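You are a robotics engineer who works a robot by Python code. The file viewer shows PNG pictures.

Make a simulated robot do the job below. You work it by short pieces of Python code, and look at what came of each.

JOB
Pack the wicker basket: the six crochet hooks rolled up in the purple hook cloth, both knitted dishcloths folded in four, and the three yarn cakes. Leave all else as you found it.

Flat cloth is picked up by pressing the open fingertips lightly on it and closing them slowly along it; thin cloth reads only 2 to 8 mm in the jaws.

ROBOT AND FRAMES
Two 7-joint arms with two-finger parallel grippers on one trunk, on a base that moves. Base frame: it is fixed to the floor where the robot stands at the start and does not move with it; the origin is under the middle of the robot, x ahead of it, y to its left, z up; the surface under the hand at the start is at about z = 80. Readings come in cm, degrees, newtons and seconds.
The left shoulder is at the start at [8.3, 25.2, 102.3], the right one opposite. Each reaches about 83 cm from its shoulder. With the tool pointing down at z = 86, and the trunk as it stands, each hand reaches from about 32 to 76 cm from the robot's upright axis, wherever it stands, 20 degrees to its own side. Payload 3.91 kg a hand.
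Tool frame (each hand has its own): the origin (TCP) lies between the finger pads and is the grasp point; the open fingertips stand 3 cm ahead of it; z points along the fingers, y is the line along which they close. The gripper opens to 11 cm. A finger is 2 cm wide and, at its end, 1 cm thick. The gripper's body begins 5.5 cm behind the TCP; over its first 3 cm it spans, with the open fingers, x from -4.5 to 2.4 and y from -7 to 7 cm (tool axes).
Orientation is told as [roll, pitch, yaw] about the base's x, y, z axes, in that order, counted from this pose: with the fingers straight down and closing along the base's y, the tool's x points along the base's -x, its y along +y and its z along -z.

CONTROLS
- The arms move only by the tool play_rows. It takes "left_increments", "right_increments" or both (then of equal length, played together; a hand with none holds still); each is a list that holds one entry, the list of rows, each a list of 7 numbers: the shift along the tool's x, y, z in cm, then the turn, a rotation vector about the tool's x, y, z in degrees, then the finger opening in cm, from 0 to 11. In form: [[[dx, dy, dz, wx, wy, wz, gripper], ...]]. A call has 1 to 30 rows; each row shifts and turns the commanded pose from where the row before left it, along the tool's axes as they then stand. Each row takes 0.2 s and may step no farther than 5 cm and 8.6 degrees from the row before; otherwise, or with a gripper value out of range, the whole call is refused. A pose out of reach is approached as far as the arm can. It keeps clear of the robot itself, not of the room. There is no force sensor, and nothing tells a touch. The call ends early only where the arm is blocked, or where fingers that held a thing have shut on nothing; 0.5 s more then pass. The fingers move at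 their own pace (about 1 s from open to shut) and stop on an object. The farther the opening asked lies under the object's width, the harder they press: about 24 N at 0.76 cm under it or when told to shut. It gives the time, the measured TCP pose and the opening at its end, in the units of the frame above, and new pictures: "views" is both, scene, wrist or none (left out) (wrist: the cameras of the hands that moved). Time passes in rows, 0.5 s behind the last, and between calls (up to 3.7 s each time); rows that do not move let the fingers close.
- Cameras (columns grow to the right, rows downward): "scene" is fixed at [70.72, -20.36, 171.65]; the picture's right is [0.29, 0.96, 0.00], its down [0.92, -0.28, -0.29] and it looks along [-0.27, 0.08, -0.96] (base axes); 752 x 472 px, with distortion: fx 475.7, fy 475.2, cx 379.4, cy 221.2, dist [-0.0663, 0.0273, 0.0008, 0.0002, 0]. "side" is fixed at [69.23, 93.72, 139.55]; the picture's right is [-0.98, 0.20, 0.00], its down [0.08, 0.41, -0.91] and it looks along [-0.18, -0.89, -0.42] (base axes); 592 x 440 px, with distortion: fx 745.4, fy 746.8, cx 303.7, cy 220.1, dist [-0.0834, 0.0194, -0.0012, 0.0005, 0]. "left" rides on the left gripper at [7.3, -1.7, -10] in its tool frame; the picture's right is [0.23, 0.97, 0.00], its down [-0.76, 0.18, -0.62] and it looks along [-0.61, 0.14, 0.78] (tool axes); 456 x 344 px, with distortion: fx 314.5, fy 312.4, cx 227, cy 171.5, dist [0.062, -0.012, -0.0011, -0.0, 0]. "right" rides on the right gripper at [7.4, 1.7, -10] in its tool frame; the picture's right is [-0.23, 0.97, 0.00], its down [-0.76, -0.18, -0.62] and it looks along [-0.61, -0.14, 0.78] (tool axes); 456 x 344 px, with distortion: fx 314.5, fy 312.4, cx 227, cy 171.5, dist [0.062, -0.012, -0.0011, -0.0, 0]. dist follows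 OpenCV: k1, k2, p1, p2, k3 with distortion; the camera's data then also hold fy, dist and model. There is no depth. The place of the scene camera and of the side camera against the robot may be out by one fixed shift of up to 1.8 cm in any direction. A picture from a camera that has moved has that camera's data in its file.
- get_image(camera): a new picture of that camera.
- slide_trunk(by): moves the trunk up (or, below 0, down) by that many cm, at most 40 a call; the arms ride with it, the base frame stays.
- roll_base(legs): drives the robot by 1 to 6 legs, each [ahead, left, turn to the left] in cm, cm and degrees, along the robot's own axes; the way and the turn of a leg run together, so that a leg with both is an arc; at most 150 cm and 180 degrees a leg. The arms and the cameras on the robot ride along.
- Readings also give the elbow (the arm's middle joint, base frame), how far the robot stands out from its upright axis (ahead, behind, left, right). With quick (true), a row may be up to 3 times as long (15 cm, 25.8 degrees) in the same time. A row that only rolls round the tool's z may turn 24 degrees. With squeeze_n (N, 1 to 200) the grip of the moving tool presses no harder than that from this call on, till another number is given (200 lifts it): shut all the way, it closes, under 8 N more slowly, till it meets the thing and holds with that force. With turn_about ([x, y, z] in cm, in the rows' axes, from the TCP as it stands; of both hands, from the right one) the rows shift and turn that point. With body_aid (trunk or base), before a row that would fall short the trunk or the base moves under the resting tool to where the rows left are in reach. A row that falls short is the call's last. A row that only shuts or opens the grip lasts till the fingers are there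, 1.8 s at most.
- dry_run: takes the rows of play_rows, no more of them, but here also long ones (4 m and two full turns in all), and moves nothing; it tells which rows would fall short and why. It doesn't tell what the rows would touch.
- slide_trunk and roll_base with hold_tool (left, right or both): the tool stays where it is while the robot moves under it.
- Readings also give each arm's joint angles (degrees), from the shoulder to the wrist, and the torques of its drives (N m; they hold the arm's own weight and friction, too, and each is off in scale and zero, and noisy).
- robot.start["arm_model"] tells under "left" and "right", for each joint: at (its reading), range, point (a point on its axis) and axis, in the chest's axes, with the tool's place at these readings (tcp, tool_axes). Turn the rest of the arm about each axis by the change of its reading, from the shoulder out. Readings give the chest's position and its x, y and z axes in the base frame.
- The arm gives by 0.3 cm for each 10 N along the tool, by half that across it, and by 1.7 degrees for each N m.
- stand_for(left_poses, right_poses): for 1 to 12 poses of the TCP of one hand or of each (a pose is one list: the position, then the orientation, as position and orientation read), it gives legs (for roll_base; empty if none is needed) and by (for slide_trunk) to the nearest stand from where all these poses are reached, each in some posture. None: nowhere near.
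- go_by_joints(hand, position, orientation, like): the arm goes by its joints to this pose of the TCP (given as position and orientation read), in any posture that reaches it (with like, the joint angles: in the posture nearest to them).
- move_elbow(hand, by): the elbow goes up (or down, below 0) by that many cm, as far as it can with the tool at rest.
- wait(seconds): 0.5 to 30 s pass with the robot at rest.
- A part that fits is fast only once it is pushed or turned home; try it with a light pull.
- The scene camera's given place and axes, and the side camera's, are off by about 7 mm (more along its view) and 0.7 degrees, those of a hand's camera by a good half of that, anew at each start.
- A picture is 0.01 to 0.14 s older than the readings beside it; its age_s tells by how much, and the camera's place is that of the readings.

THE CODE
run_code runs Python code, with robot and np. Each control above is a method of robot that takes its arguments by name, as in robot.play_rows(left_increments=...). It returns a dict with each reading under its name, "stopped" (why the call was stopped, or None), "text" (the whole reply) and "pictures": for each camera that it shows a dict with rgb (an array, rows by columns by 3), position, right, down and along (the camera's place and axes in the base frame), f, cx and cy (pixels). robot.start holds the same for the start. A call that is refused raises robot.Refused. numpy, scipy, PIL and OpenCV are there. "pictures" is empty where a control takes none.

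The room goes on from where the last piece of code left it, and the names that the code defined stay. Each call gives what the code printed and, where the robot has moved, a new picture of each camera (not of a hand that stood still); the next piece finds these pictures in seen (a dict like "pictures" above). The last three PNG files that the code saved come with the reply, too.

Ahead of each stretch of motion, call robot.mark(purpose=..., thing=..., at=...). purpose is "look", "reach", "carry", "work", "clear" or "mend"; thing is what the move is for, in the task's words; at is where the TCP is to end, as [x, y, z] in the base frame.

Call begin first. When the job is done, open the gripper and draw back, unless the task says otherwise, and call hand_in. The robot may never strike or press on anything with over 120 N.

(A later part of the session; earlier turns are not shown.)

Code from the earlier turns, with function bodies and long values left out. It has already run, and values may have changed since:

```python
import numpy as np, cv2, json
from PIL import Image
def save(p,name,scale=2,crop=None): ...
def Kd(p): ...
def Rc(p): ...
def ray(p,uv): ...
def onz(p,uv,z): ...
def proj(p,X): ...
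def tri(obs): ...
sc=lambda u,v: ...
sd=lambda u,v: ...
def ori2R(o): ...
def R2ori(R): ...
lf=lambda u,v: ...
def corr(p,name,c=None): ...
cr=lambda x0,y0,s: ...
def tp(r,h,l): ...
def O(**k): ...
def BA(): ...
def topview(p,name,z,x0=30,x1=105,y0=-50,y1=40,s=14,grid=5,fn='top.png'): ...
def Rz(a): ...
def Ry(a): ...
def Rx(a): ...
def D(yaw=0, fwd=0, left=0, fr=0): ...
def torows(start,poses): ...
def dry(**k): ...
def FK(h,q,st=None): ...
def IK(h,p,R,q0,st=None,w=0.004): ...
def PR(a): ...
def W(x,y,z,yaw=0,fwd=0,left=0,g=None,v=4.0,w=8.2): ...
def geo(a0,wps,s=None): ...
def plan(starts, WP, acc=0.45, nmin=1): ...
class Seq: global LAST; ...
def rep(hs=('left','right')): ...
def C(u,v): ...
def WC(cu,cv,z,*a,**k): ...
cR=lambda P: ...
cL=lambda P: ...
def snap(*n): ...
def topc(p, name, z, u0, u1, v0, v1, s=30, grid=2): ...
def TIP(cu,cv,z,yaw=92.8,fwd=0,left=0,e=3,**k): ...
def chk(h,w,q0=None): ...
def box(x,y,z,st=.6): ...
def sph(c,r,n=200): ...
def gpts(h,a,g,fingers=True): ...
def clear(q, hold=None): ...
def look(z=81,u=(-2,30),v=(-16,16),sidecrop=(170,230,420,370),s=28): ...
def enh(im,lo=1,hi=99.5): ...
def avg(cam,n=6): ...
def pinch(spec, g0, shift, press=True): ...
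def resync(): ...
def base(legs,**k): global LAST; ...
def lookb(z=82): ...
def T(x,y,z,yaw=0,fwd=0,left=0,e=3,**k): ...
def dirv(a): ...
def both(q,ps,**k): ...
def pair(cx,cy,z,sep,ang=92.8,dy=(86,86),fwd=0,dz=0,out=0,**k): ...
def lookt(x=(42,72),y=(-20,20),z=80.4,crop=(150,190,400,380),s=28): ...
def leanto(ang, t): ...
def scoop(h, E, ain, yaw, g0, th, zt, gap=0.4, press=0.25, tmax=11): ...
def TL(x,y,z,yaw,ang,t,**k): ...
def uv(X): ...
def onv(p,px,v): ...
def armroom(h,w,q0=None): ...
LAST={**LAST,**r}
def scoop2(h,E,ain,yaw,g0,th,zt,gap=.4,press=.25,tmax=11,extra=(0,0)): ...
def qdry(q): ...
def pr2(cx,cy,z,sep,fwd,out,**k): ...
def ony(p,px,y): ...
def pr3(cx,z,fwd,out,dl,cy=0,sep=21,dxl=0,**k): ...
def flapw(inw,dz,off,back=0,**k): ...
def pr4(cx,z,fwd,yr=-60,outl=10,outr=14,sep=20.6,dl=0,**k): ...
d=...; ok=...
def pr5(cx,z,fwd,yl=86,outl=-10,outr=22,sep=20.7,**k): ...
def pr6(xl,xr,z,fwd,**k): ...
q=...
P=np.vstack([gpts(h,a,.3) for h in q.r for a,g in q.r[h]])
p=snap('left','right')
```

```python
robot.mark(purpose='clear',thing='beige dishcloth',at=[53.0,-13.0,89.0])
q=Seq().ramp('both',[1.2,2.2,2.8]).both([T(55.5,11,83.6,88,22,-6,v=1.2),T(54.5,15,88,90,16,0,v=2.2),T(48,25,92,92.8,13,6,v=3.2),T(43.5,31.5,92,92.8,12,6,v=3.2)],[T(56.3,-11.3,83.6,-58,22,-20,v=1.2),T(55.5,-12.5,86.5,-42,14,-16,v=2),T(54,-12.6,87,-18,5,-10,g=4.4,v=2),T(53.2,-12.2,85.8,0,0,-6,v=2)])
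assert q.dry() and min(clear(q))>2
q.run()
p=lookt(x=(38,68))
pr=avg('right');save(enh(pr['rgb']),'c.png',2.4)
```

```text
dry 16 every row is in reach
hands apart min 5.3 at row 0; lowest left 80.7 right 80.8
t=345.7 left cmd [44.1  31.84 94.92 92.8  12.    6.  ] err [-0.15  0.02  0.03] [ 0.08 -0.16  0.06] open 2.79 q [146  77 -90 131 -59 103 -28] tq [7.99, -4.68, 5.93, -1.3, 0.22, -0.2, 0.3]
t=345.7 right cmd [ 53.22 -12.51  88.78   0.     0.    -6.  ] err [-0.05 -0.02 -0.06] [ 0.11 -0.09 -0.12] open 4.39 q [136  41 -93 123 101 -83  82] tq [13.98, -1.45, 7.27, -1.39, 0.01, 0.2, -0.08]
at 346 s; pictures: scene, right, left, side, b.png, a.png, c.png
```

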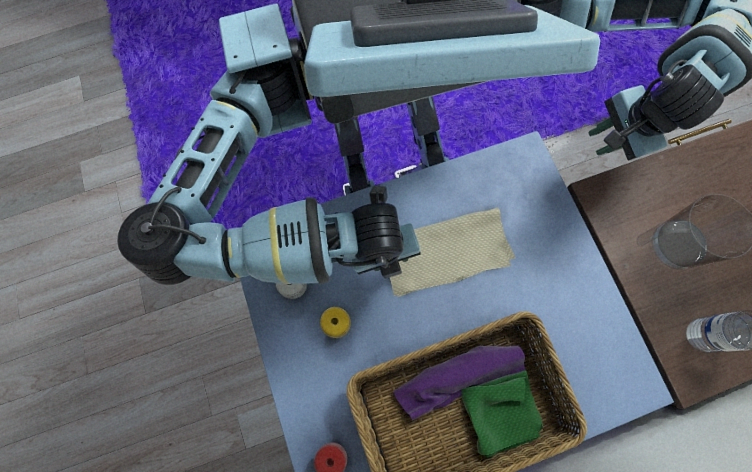

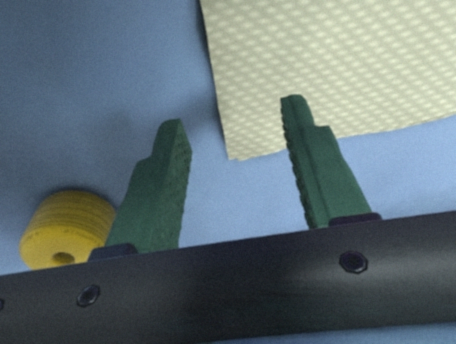

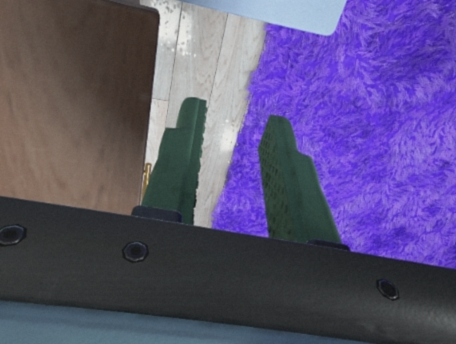

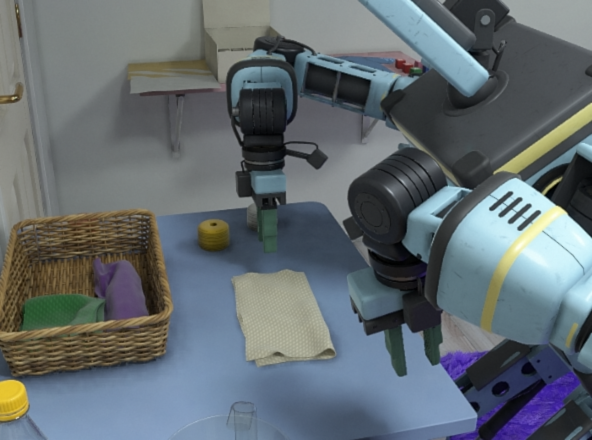

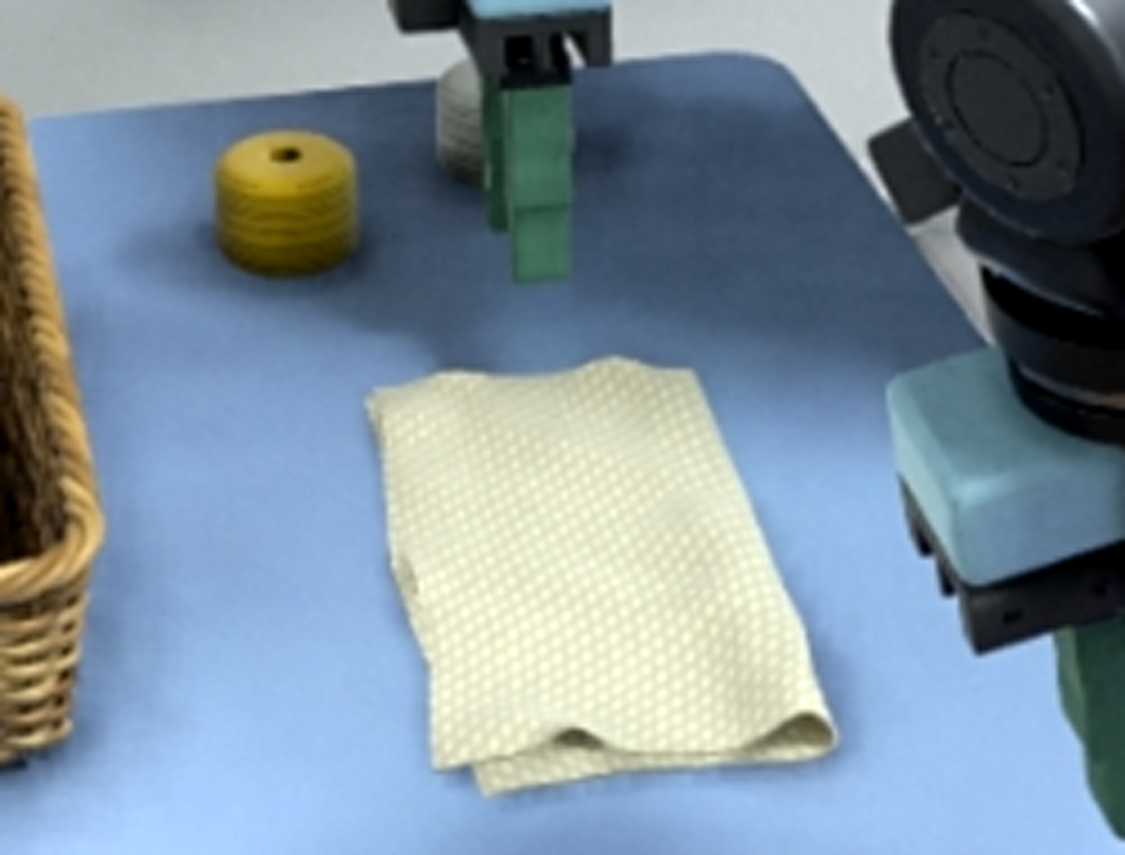

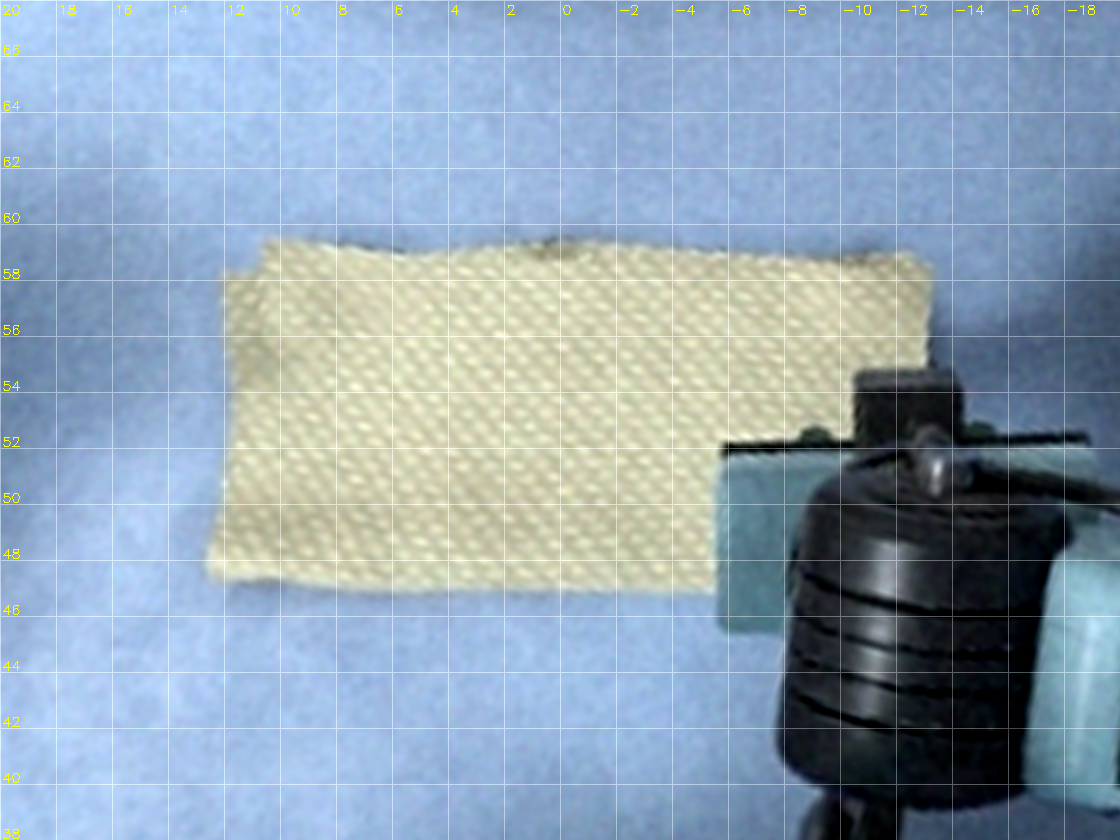

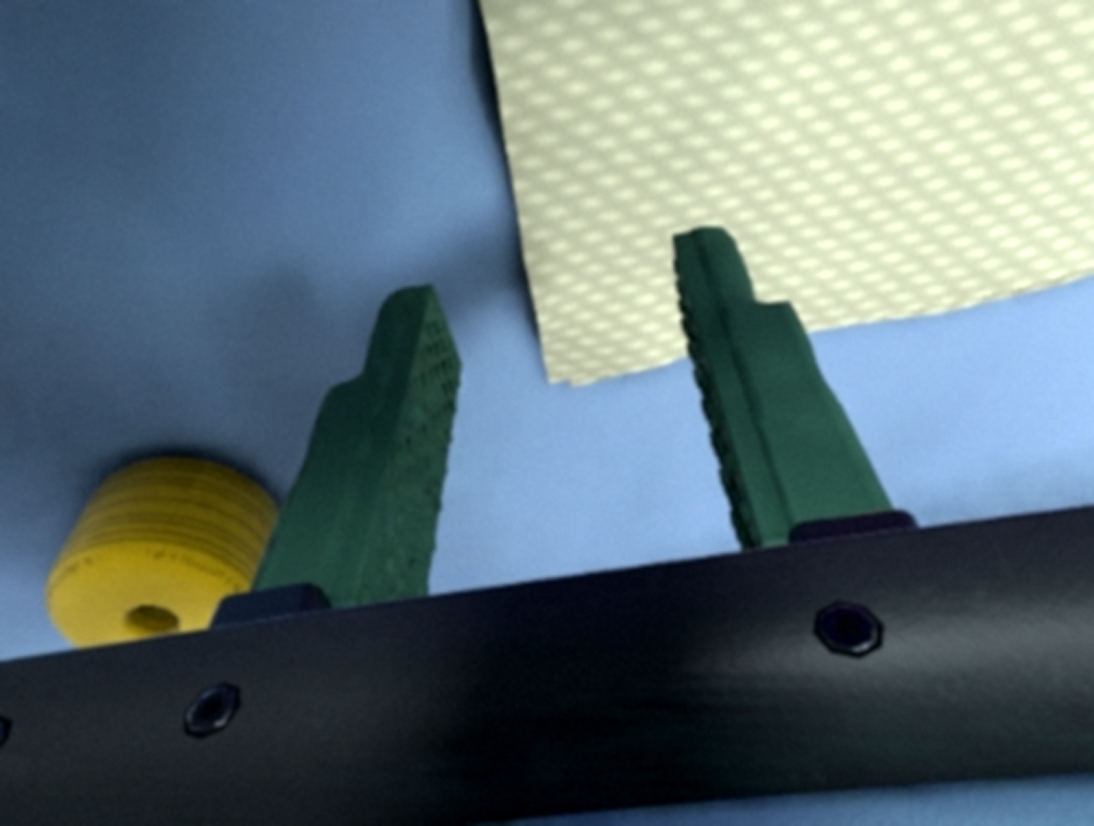

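```python
Rw=corr(pr,'right')
for px in [(200,0),(209,55),(217,100),(228,158),(239,160)]: print(px,onz(Rw,px,80.6).round(2))
up,w0,rows=scoop2('right',(53.0,-12.95),90,0,4.4,.35,80.12,gap=.65,press=.22,tmax=12)
q=Seq().go('right',up,w0)
assert q.dry() and min(clear(q))>2
robot.mark(purpose='reach',thing='beige dishcloth',at=w0['a'][:3].round(1).tolist())
q.run()
z=LAST['right_position'][2]-3;print('tip',z,'outer',z-3.0*np.sin(np.radians(3.85)),'inner',z+2.2*np.sin(np.radians(3.85)))
pr=avg('right');save(enh(pr['rgb']),'c.png',2.4)
```

```text
(200, 0) [ 48.65 -12.33  80.6 ]
(209, 55) [ 51.3  -12.58  80.6 ]
(217, 100) [ 53.98 -12.79  80.6 ]
(228, 158) [ 58.33 -13.08  80.6 ]
(239, 160) [ 58.72 -12.38  80.6 ]
dry 6 every row is in reach
hands apart min 30.4 at row 1; lowest left 91.4 right 79.9
t=347.0 right cmd [ 53.   -11.6   83.09   0.    -0.19  -3.85] err [-0.09  0.03  0.21] [ 0.15 -0.2  -0.11] open 4.35 q [131  38 -97 123  93 -81  85] tq [11.87, -0.22, 4.72, -0.14, -0.03, 0.01, -0.07]
tip 80.3 outer 80.0985661367018 inner 80.44771816641868
at 347 s; pictures: scene, right, side, c.png
```

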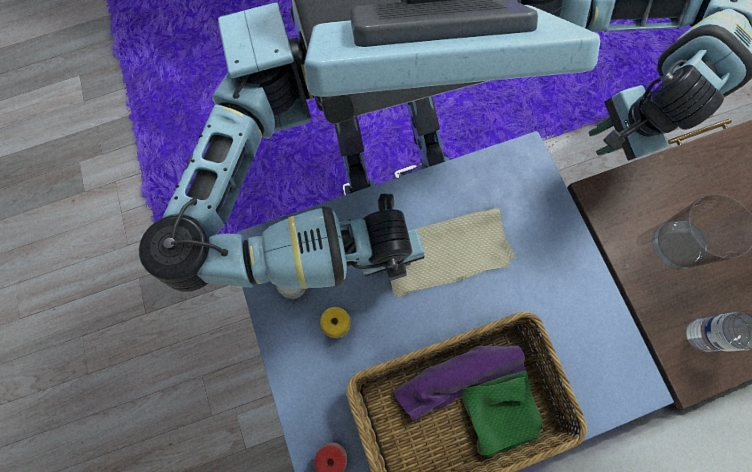

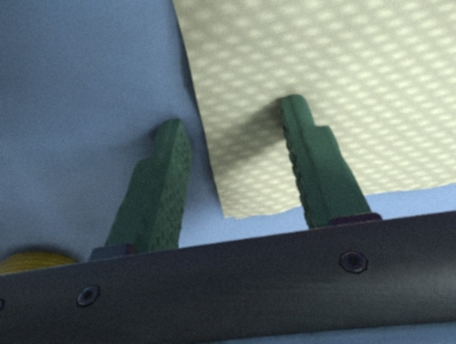

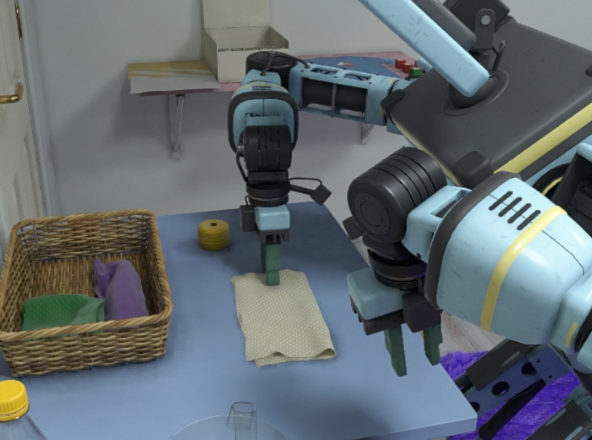

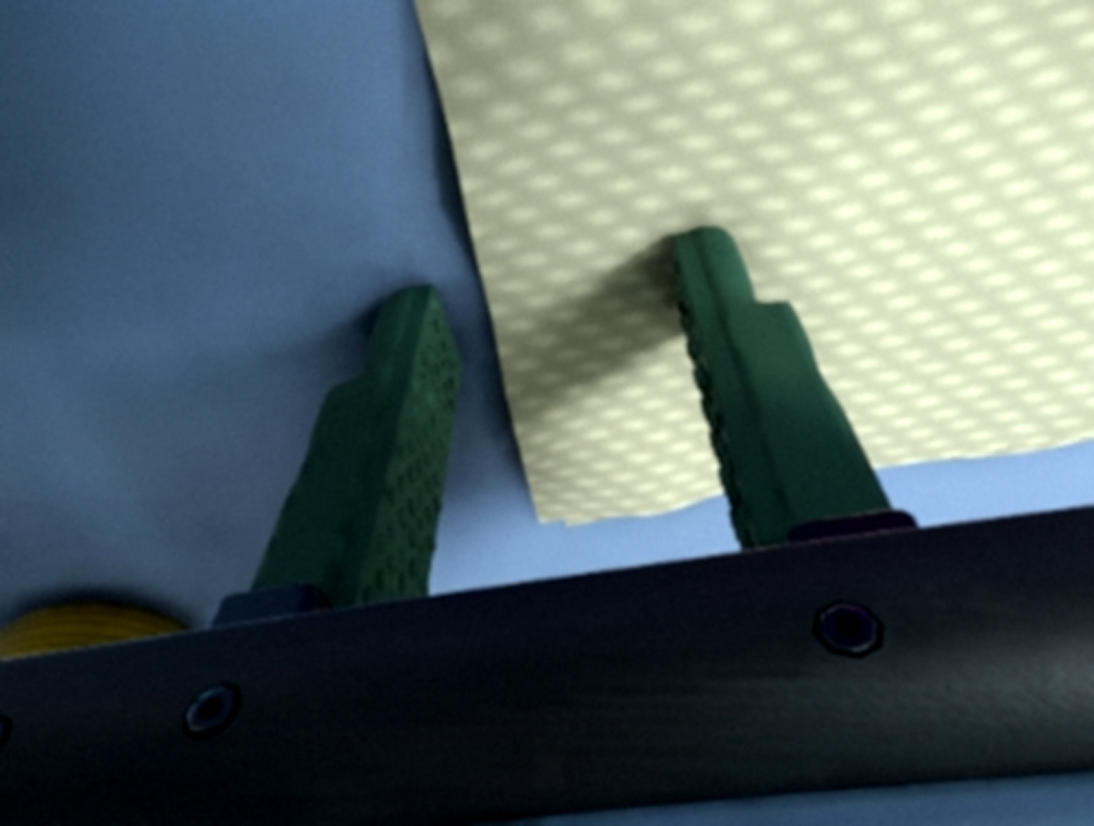

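```python
up,w0,rows=scoop2('right',(53.0,-12.95),90,0,4.4,.30,80.12,gap=.65,press=.22,tmax=11)
q=Seq();q.r['right']=rows
q.run(squeeze_n=24)
assert LAST['right_opening']>0.1
robot.mark(purpose='work',thing='beige dishcloth',at=[53.0,9.5,85.3])
q=Seq().go('right',T(53,-9.1,82,0,-.5,-11,v=1.0),T(53,-8.0,84.6,0,-.5,-9,v=1.2))
assert q.dry()
q.run()
pr=avg('right');save(enh(pr['rgb']),'c.png',2.4)
p=snap('side','scene');save(enh(p['side']['rgb'][230:380,200:360]),'b.png',6)
Image.fromarray(enh(topview(p['scene'],'scene',80.6,40,68,-20,20,s=28,grid=2,fn=None))).save('a.png')
```

```text
t=349.8 right cmd [ 53.   -10.02  83.08   0.    -0.54 -10.99] err [-0.04 -0.04  0.15] [0.2  0.   0.05] open 0.26 q [129  39 -96 124  93 -75  84] tq [12.38, -0.89, 6.12, -0.61, 0.06, 0.32, -0.09]
dry 5 every row is in reach
t=351.2 right cmd [53.   -8.47 87.56  0.   -0.5  -9.  ] err [-0.05  0.   -0.04] [-0.01 -0.04  0.17] open 0.26 q [134  35 -92 121  98 -80  86] tq [14.52, -0.58, 7.7, -1.26, 0.04, 0.23, -0.04]
at 351 s; pictures: scene, right, side, c.png, b.png, a.png
```

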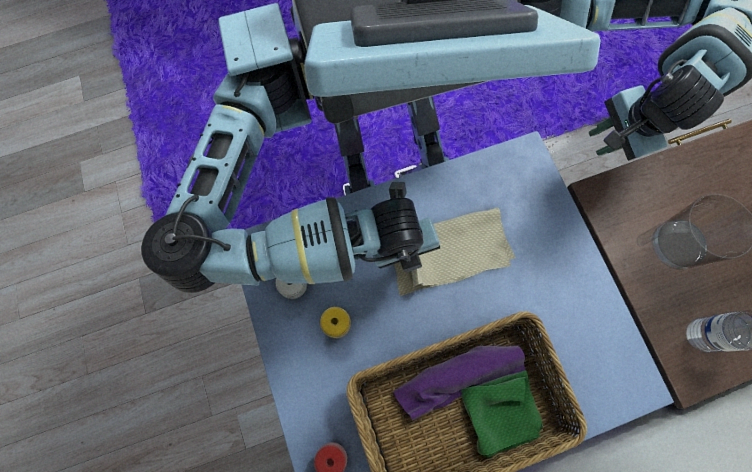

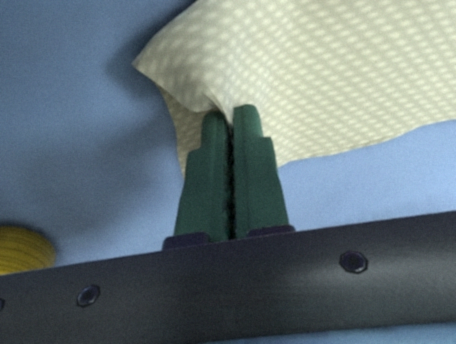

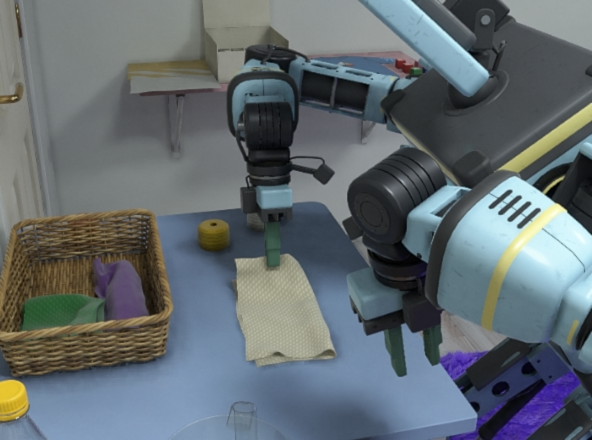

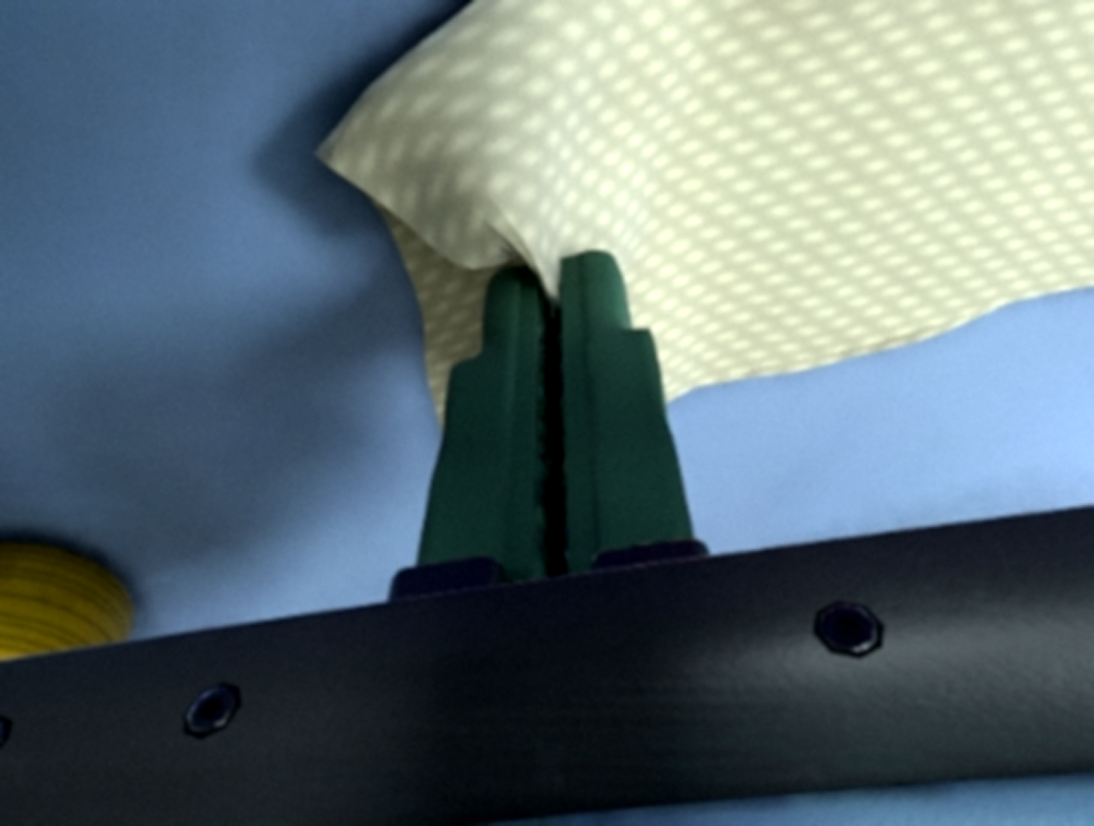

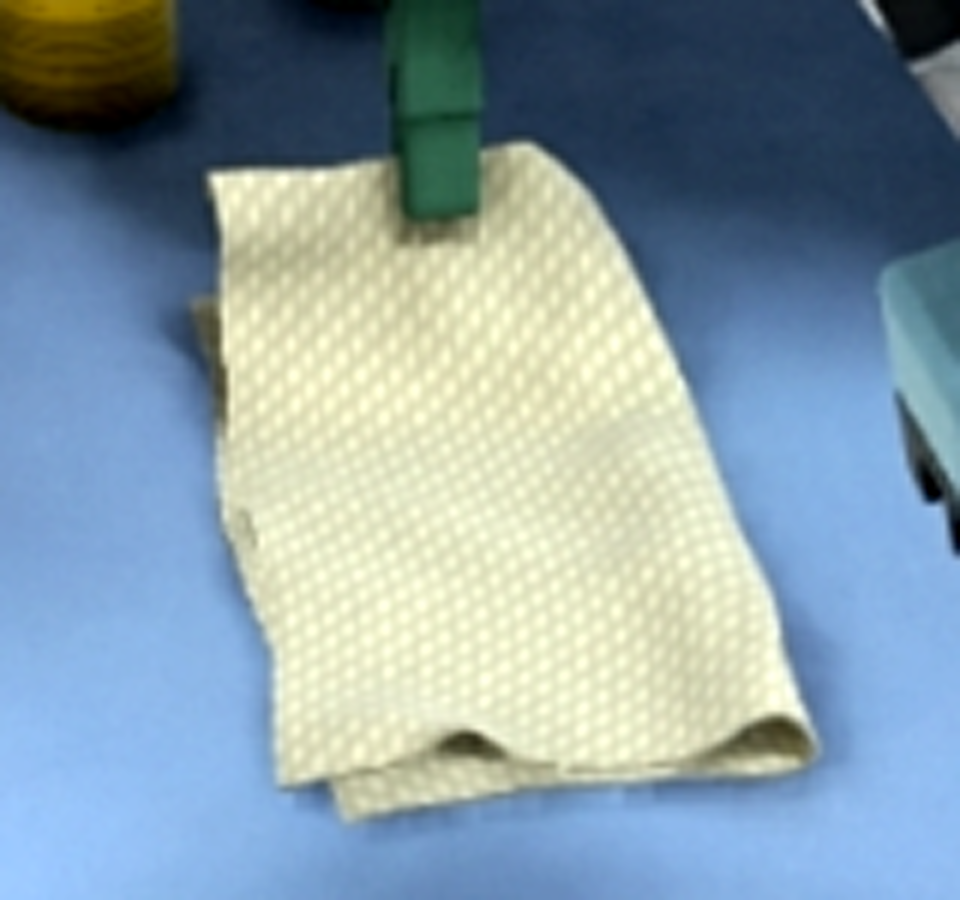

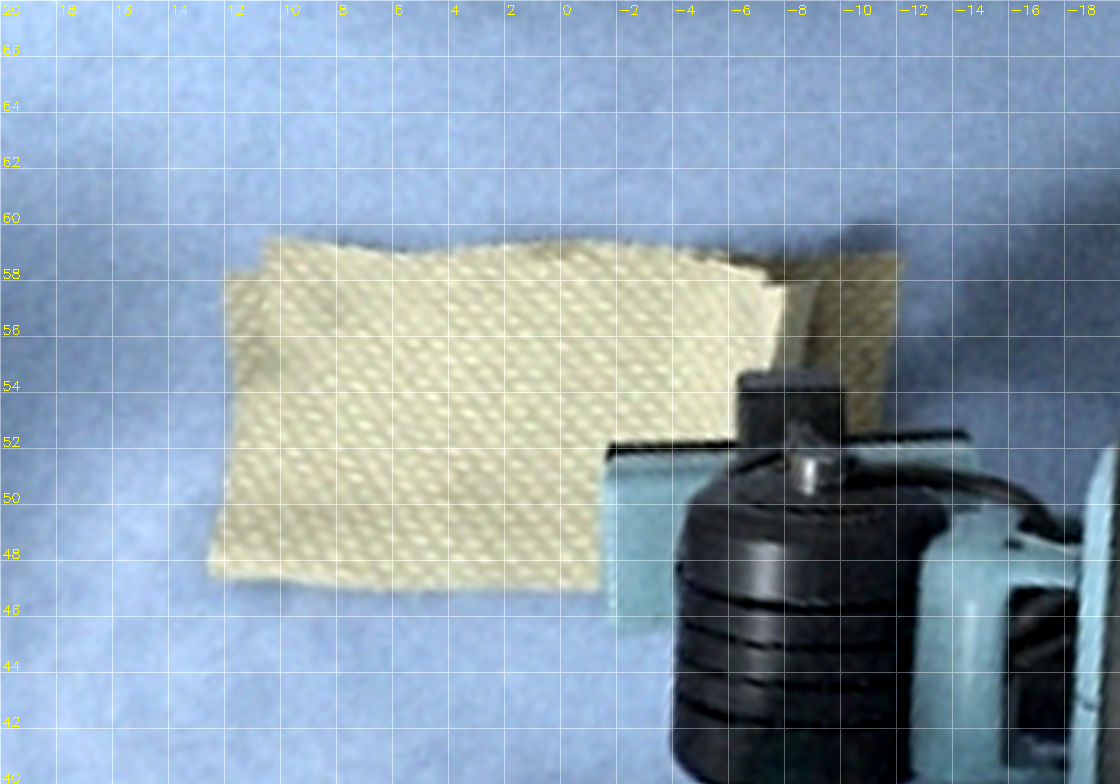

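```python
robot.mark(purpose='mend',thing='beige dishcloth',at=[53.0,-11.0,83.1])
q=Seq().go('right',T(53,-9.3,81.4,0,-.5,-9,v=1.2)).ramp('right',[1.5,3,4.4]).go('right',T(53,-10.6,83.2,0,-.3,-6,v=1.2))
assert q.dry()
q.run()
pr=avg('right');save(enh(pr['rgb']),'c.png',2.4)
p=snap('side','scene');save(enh(p['side']['rgb'][230:380,200:360]),'b.png',6)
Image.fromarray(enh(topview(p['scene'],'scene',80.6,40,68,-20,20,s=28,grid=2,fn=None))).save('a.png')
```

```text
dry 10 every row is in reach
t=354.2 right cmd [ 53.   -10.91  86.18   0.    -0.3   -6.  ] err [-0.08  0.01 -0.05] [0.29 0.21 0.18] open 4.45 q [133  38 -94 123  97 -81  84] tq [14.64, -0.12, 7.66, -1.13, 0.05, 0.04, -0.09]
at 354 s; pictures: scene, right, side, c.png, b.png, a.png
```

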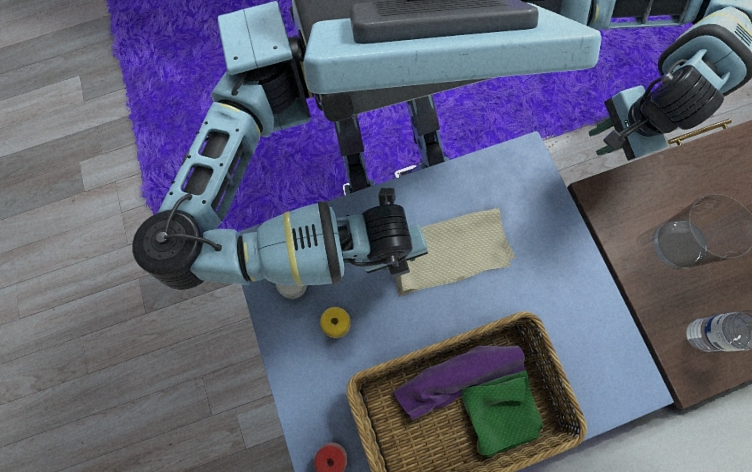

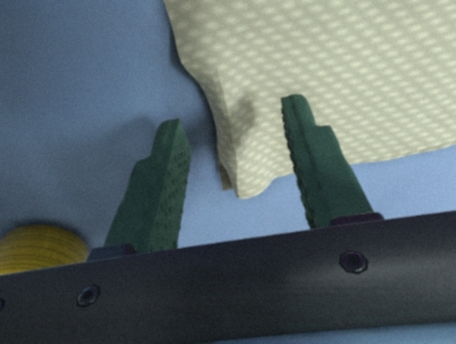

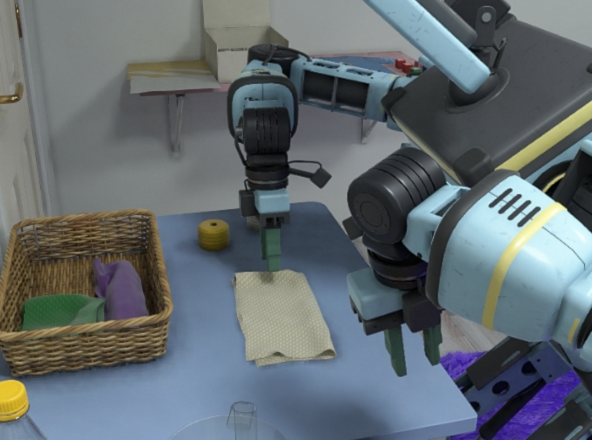

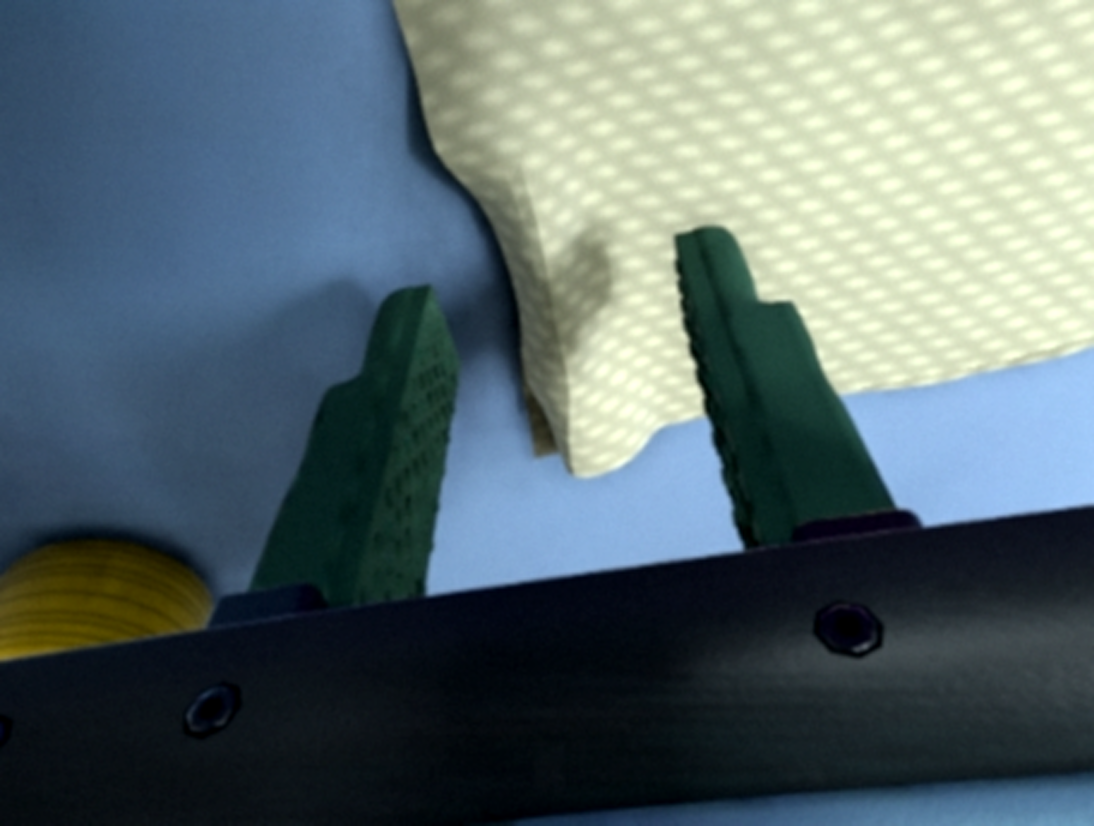

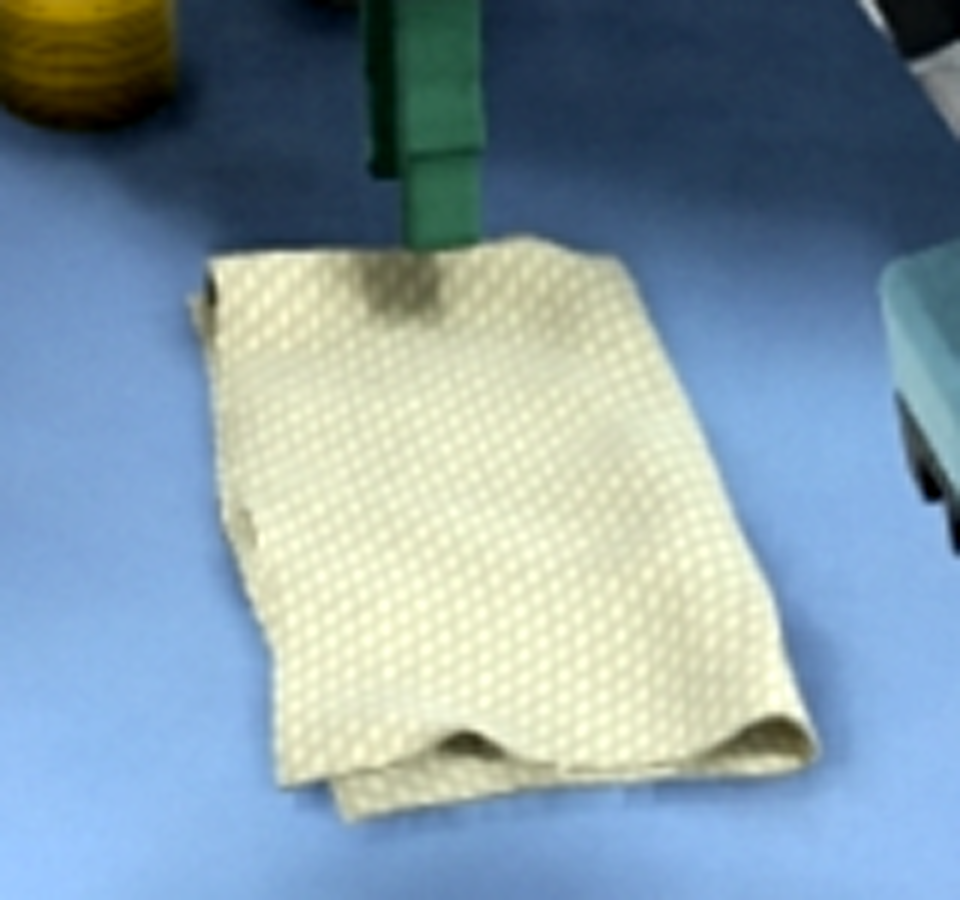

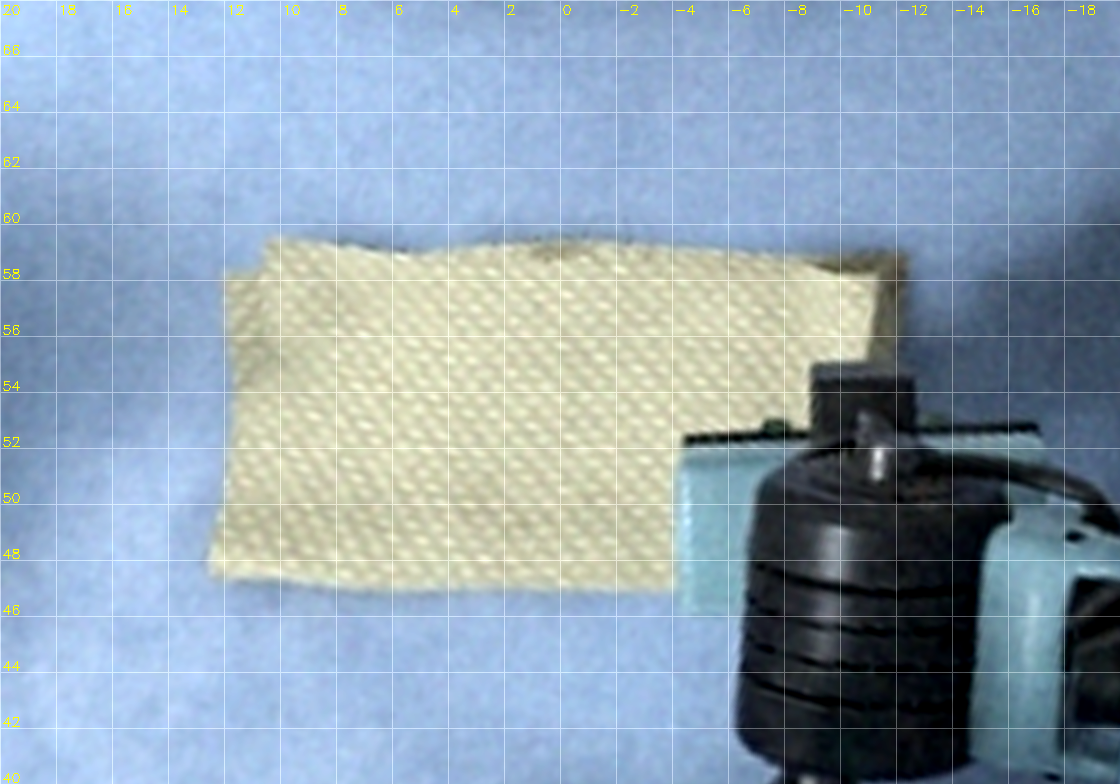

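```python
up,w0,rows=scoop2('right',(53.2,-12.35),90,0,4.9,.43,80.08,gap=.6,press=.25,tmax=14)
q=Seq().go('right',w0)
assert q.dry()
q.run()
t0=abs(w0['a'][5]);z=LAST['right_position'][2]-3;print('tip',z,'outer',z-3.25*np.sin(np.radians(t0)),'inner',z+2.45*np.sin(np.radians(t0)))
pr=avg('right');save(enh(pr['rgb']),'a.png',2.4)
q=Seq();q.r['right']=rows
q.run(squeeze_n=24)
pr=avg('right');save(enh(pr['rgb']),'b.png',2.4)
assert LAST['right_opening']>0.1
robot.mark(purpose='work',thing='beige dishcloth',at=[53.0,9.5,85.3])
q=Seq().go('right',T(53.2,-8.1,82,0,-.5,-13,v=1.0),T(53.2,-7.2,84.4,0,-.5,-10,v=1.2))
assert q.dry()
q.run()
pr=avg('right');save(enh(pr['rgb']),'c.png',2.4)
```

```text
dry 5 every row is in reach
t=355.5 right cmd [ 53.2  -10.73  83.06   0.    -0.21  -4.31] err [-0.1  -0.01  0.26] [-0.11  0.2  -0.01] open 4.45 q [130  36 -97 122  93 -80  85] tq [12.81, 0.22, 5.74, -0.45, 0.07, 0.36, -0.08]
tip 80.32 outer 80.07581056785808 inner 80.50408126423005
t=362.8 right cmd [ 53.2   -9.03  83.09   0.    -0.68 -13.98] err [-0.08 -0.25  0.17] [-0.6  -0.09 -0.08] open 0.41 q [128  39 -95 123  92 -73  84] tq [12.04, -2.78, 6.26, -0.45, -0.11, 1.59, -0.14]
dry 5 every row is in reach
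t=364.2 right cmd [ 53.2   -7.72  87.35   0.    -0.5  -10.  ] err [-0.08  0.   -0.03] [ 0.19  0.01 -0.04] open 0.39 q [133  35 -92 121  98 -79  86] tq [14.9, -0.29, 8.07, -1.31, 0.05, 0.16, -0.12]
at 364 s; pictures: scene, right, side, a.png, b.png, c.png
```

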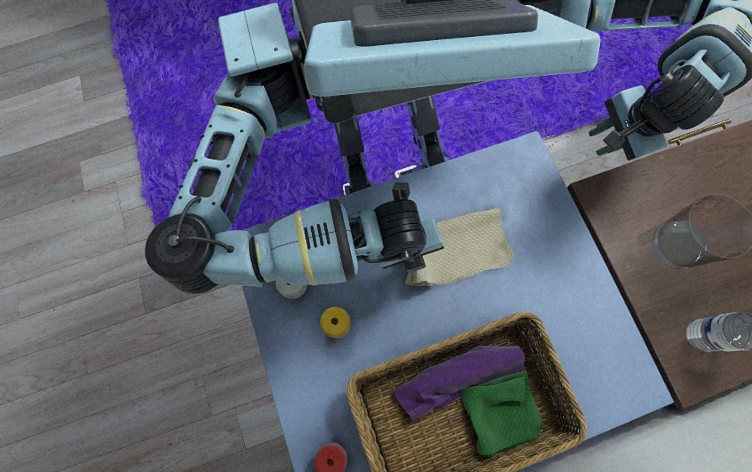

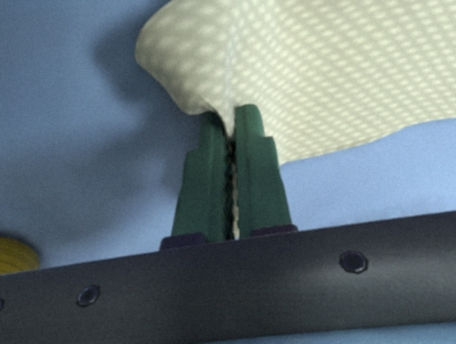

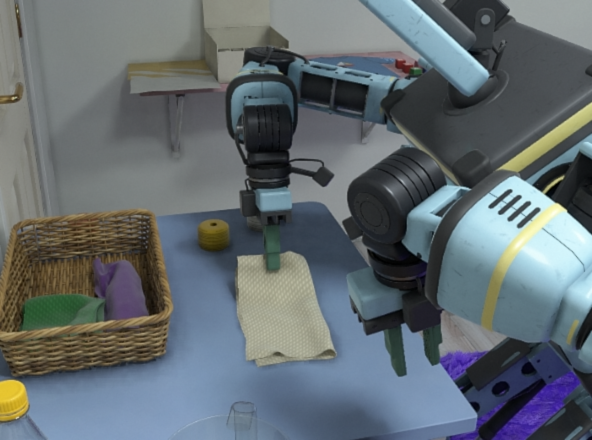

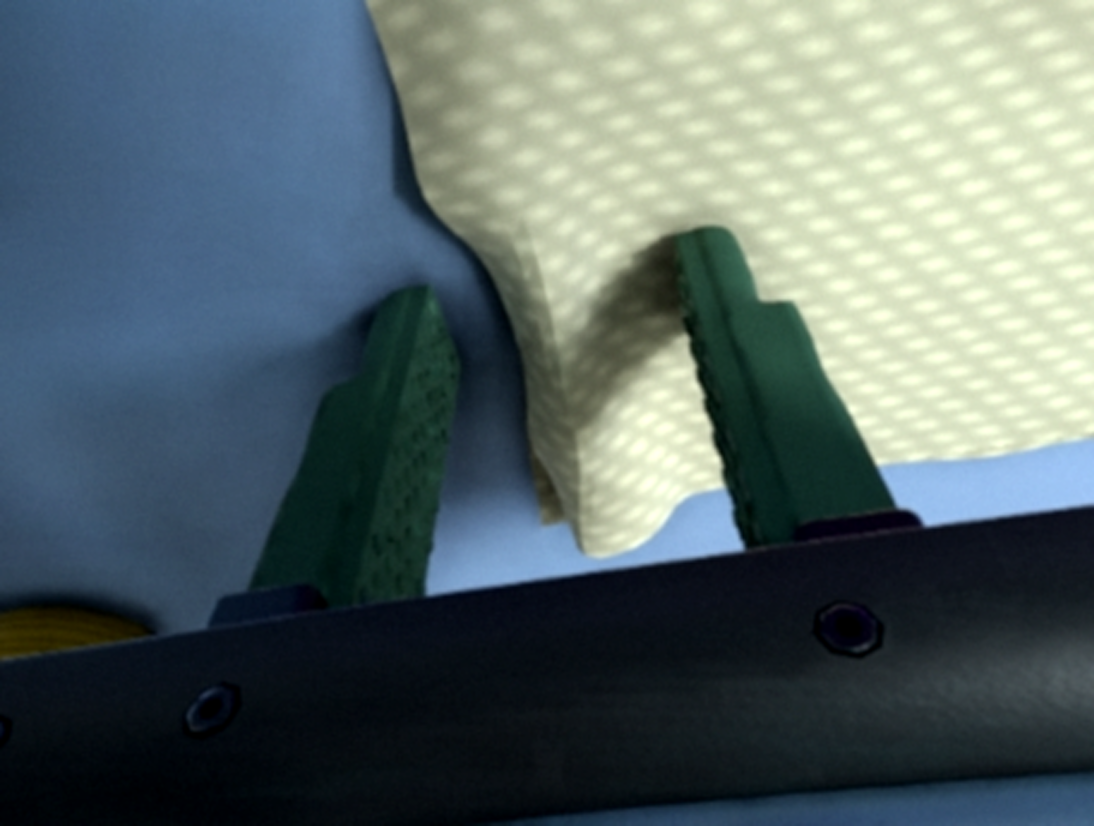

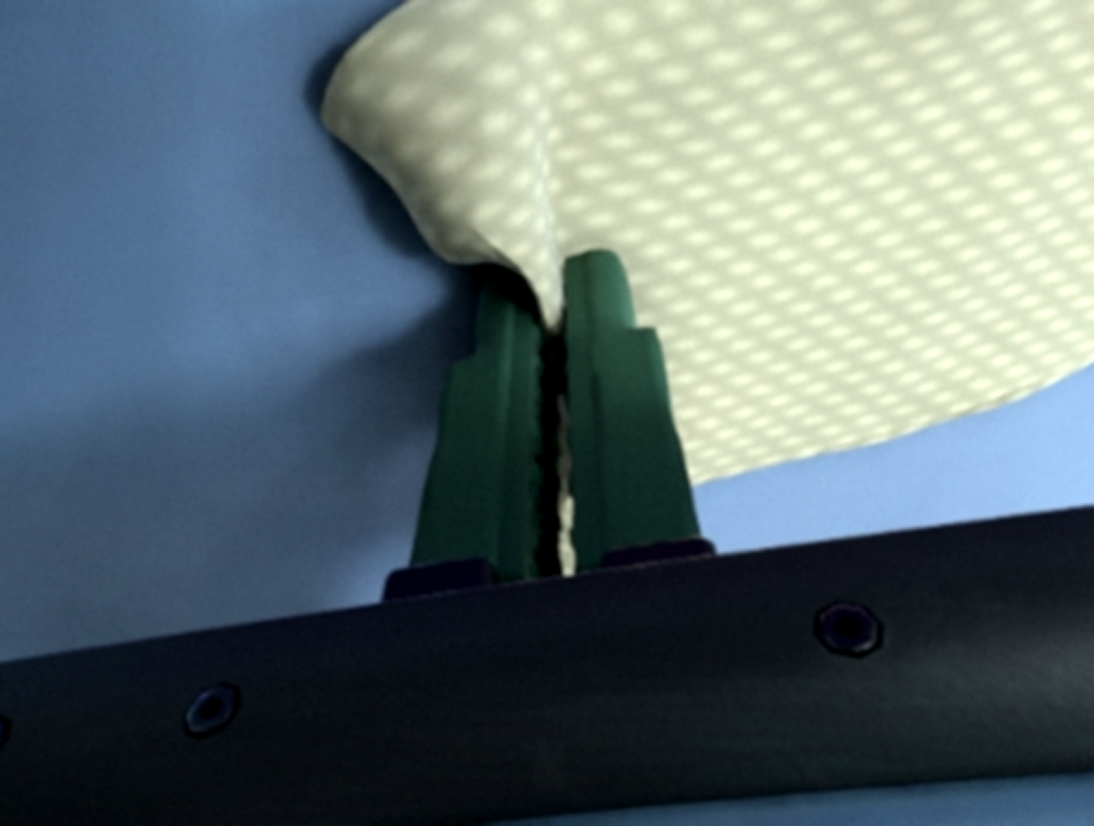

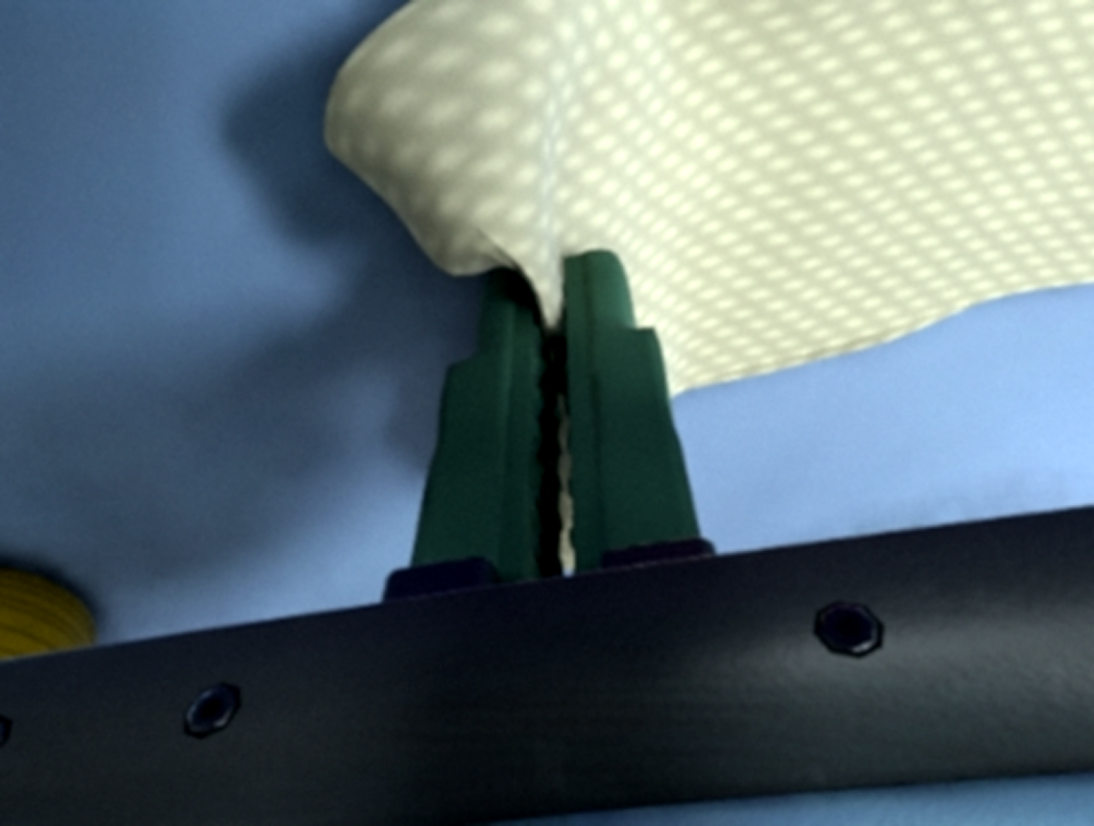

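```python
ps=avg('side',6);pc=avg('scene',6);pr=avg('right',4)
save(enh(ps['rgb'][190:380,150:400]),'b.png',4.5)
Image.fromarray(enh(topview(pc,'scene',80.4,42,72,-20,20,s=28,grid=2,fn=None))).save('a.png')
save(enh(pr['rgb']),'c.png',2)
rep()
```

```text
t=364.2 left cmd [44.1  31.84 94.92 92.8  12.    6.  ] err [-0.14  0.01  0.03] [ 0.17 -0.05  0.05] open 2.79 q [149  77 -94 131 -59 102 -28] tq [7.04, -5.55, 5.84, -1.57, 0.15, -0.3, 0.18]
t=364.2 right cmd [ 53.2   -7.72  87.35   0.    -0.5  -10.  ] err [-0.08  0.   -0.03] [ 0.19  0.01 -0.04] open 0.39 q [133  35 -92 121  98 -79  86] tq [14.9, -0.29, 8.07, -1.31, 0.05, 0.16, -0.12]
at 364 s; pictures: b.png, a.png, c.png
```

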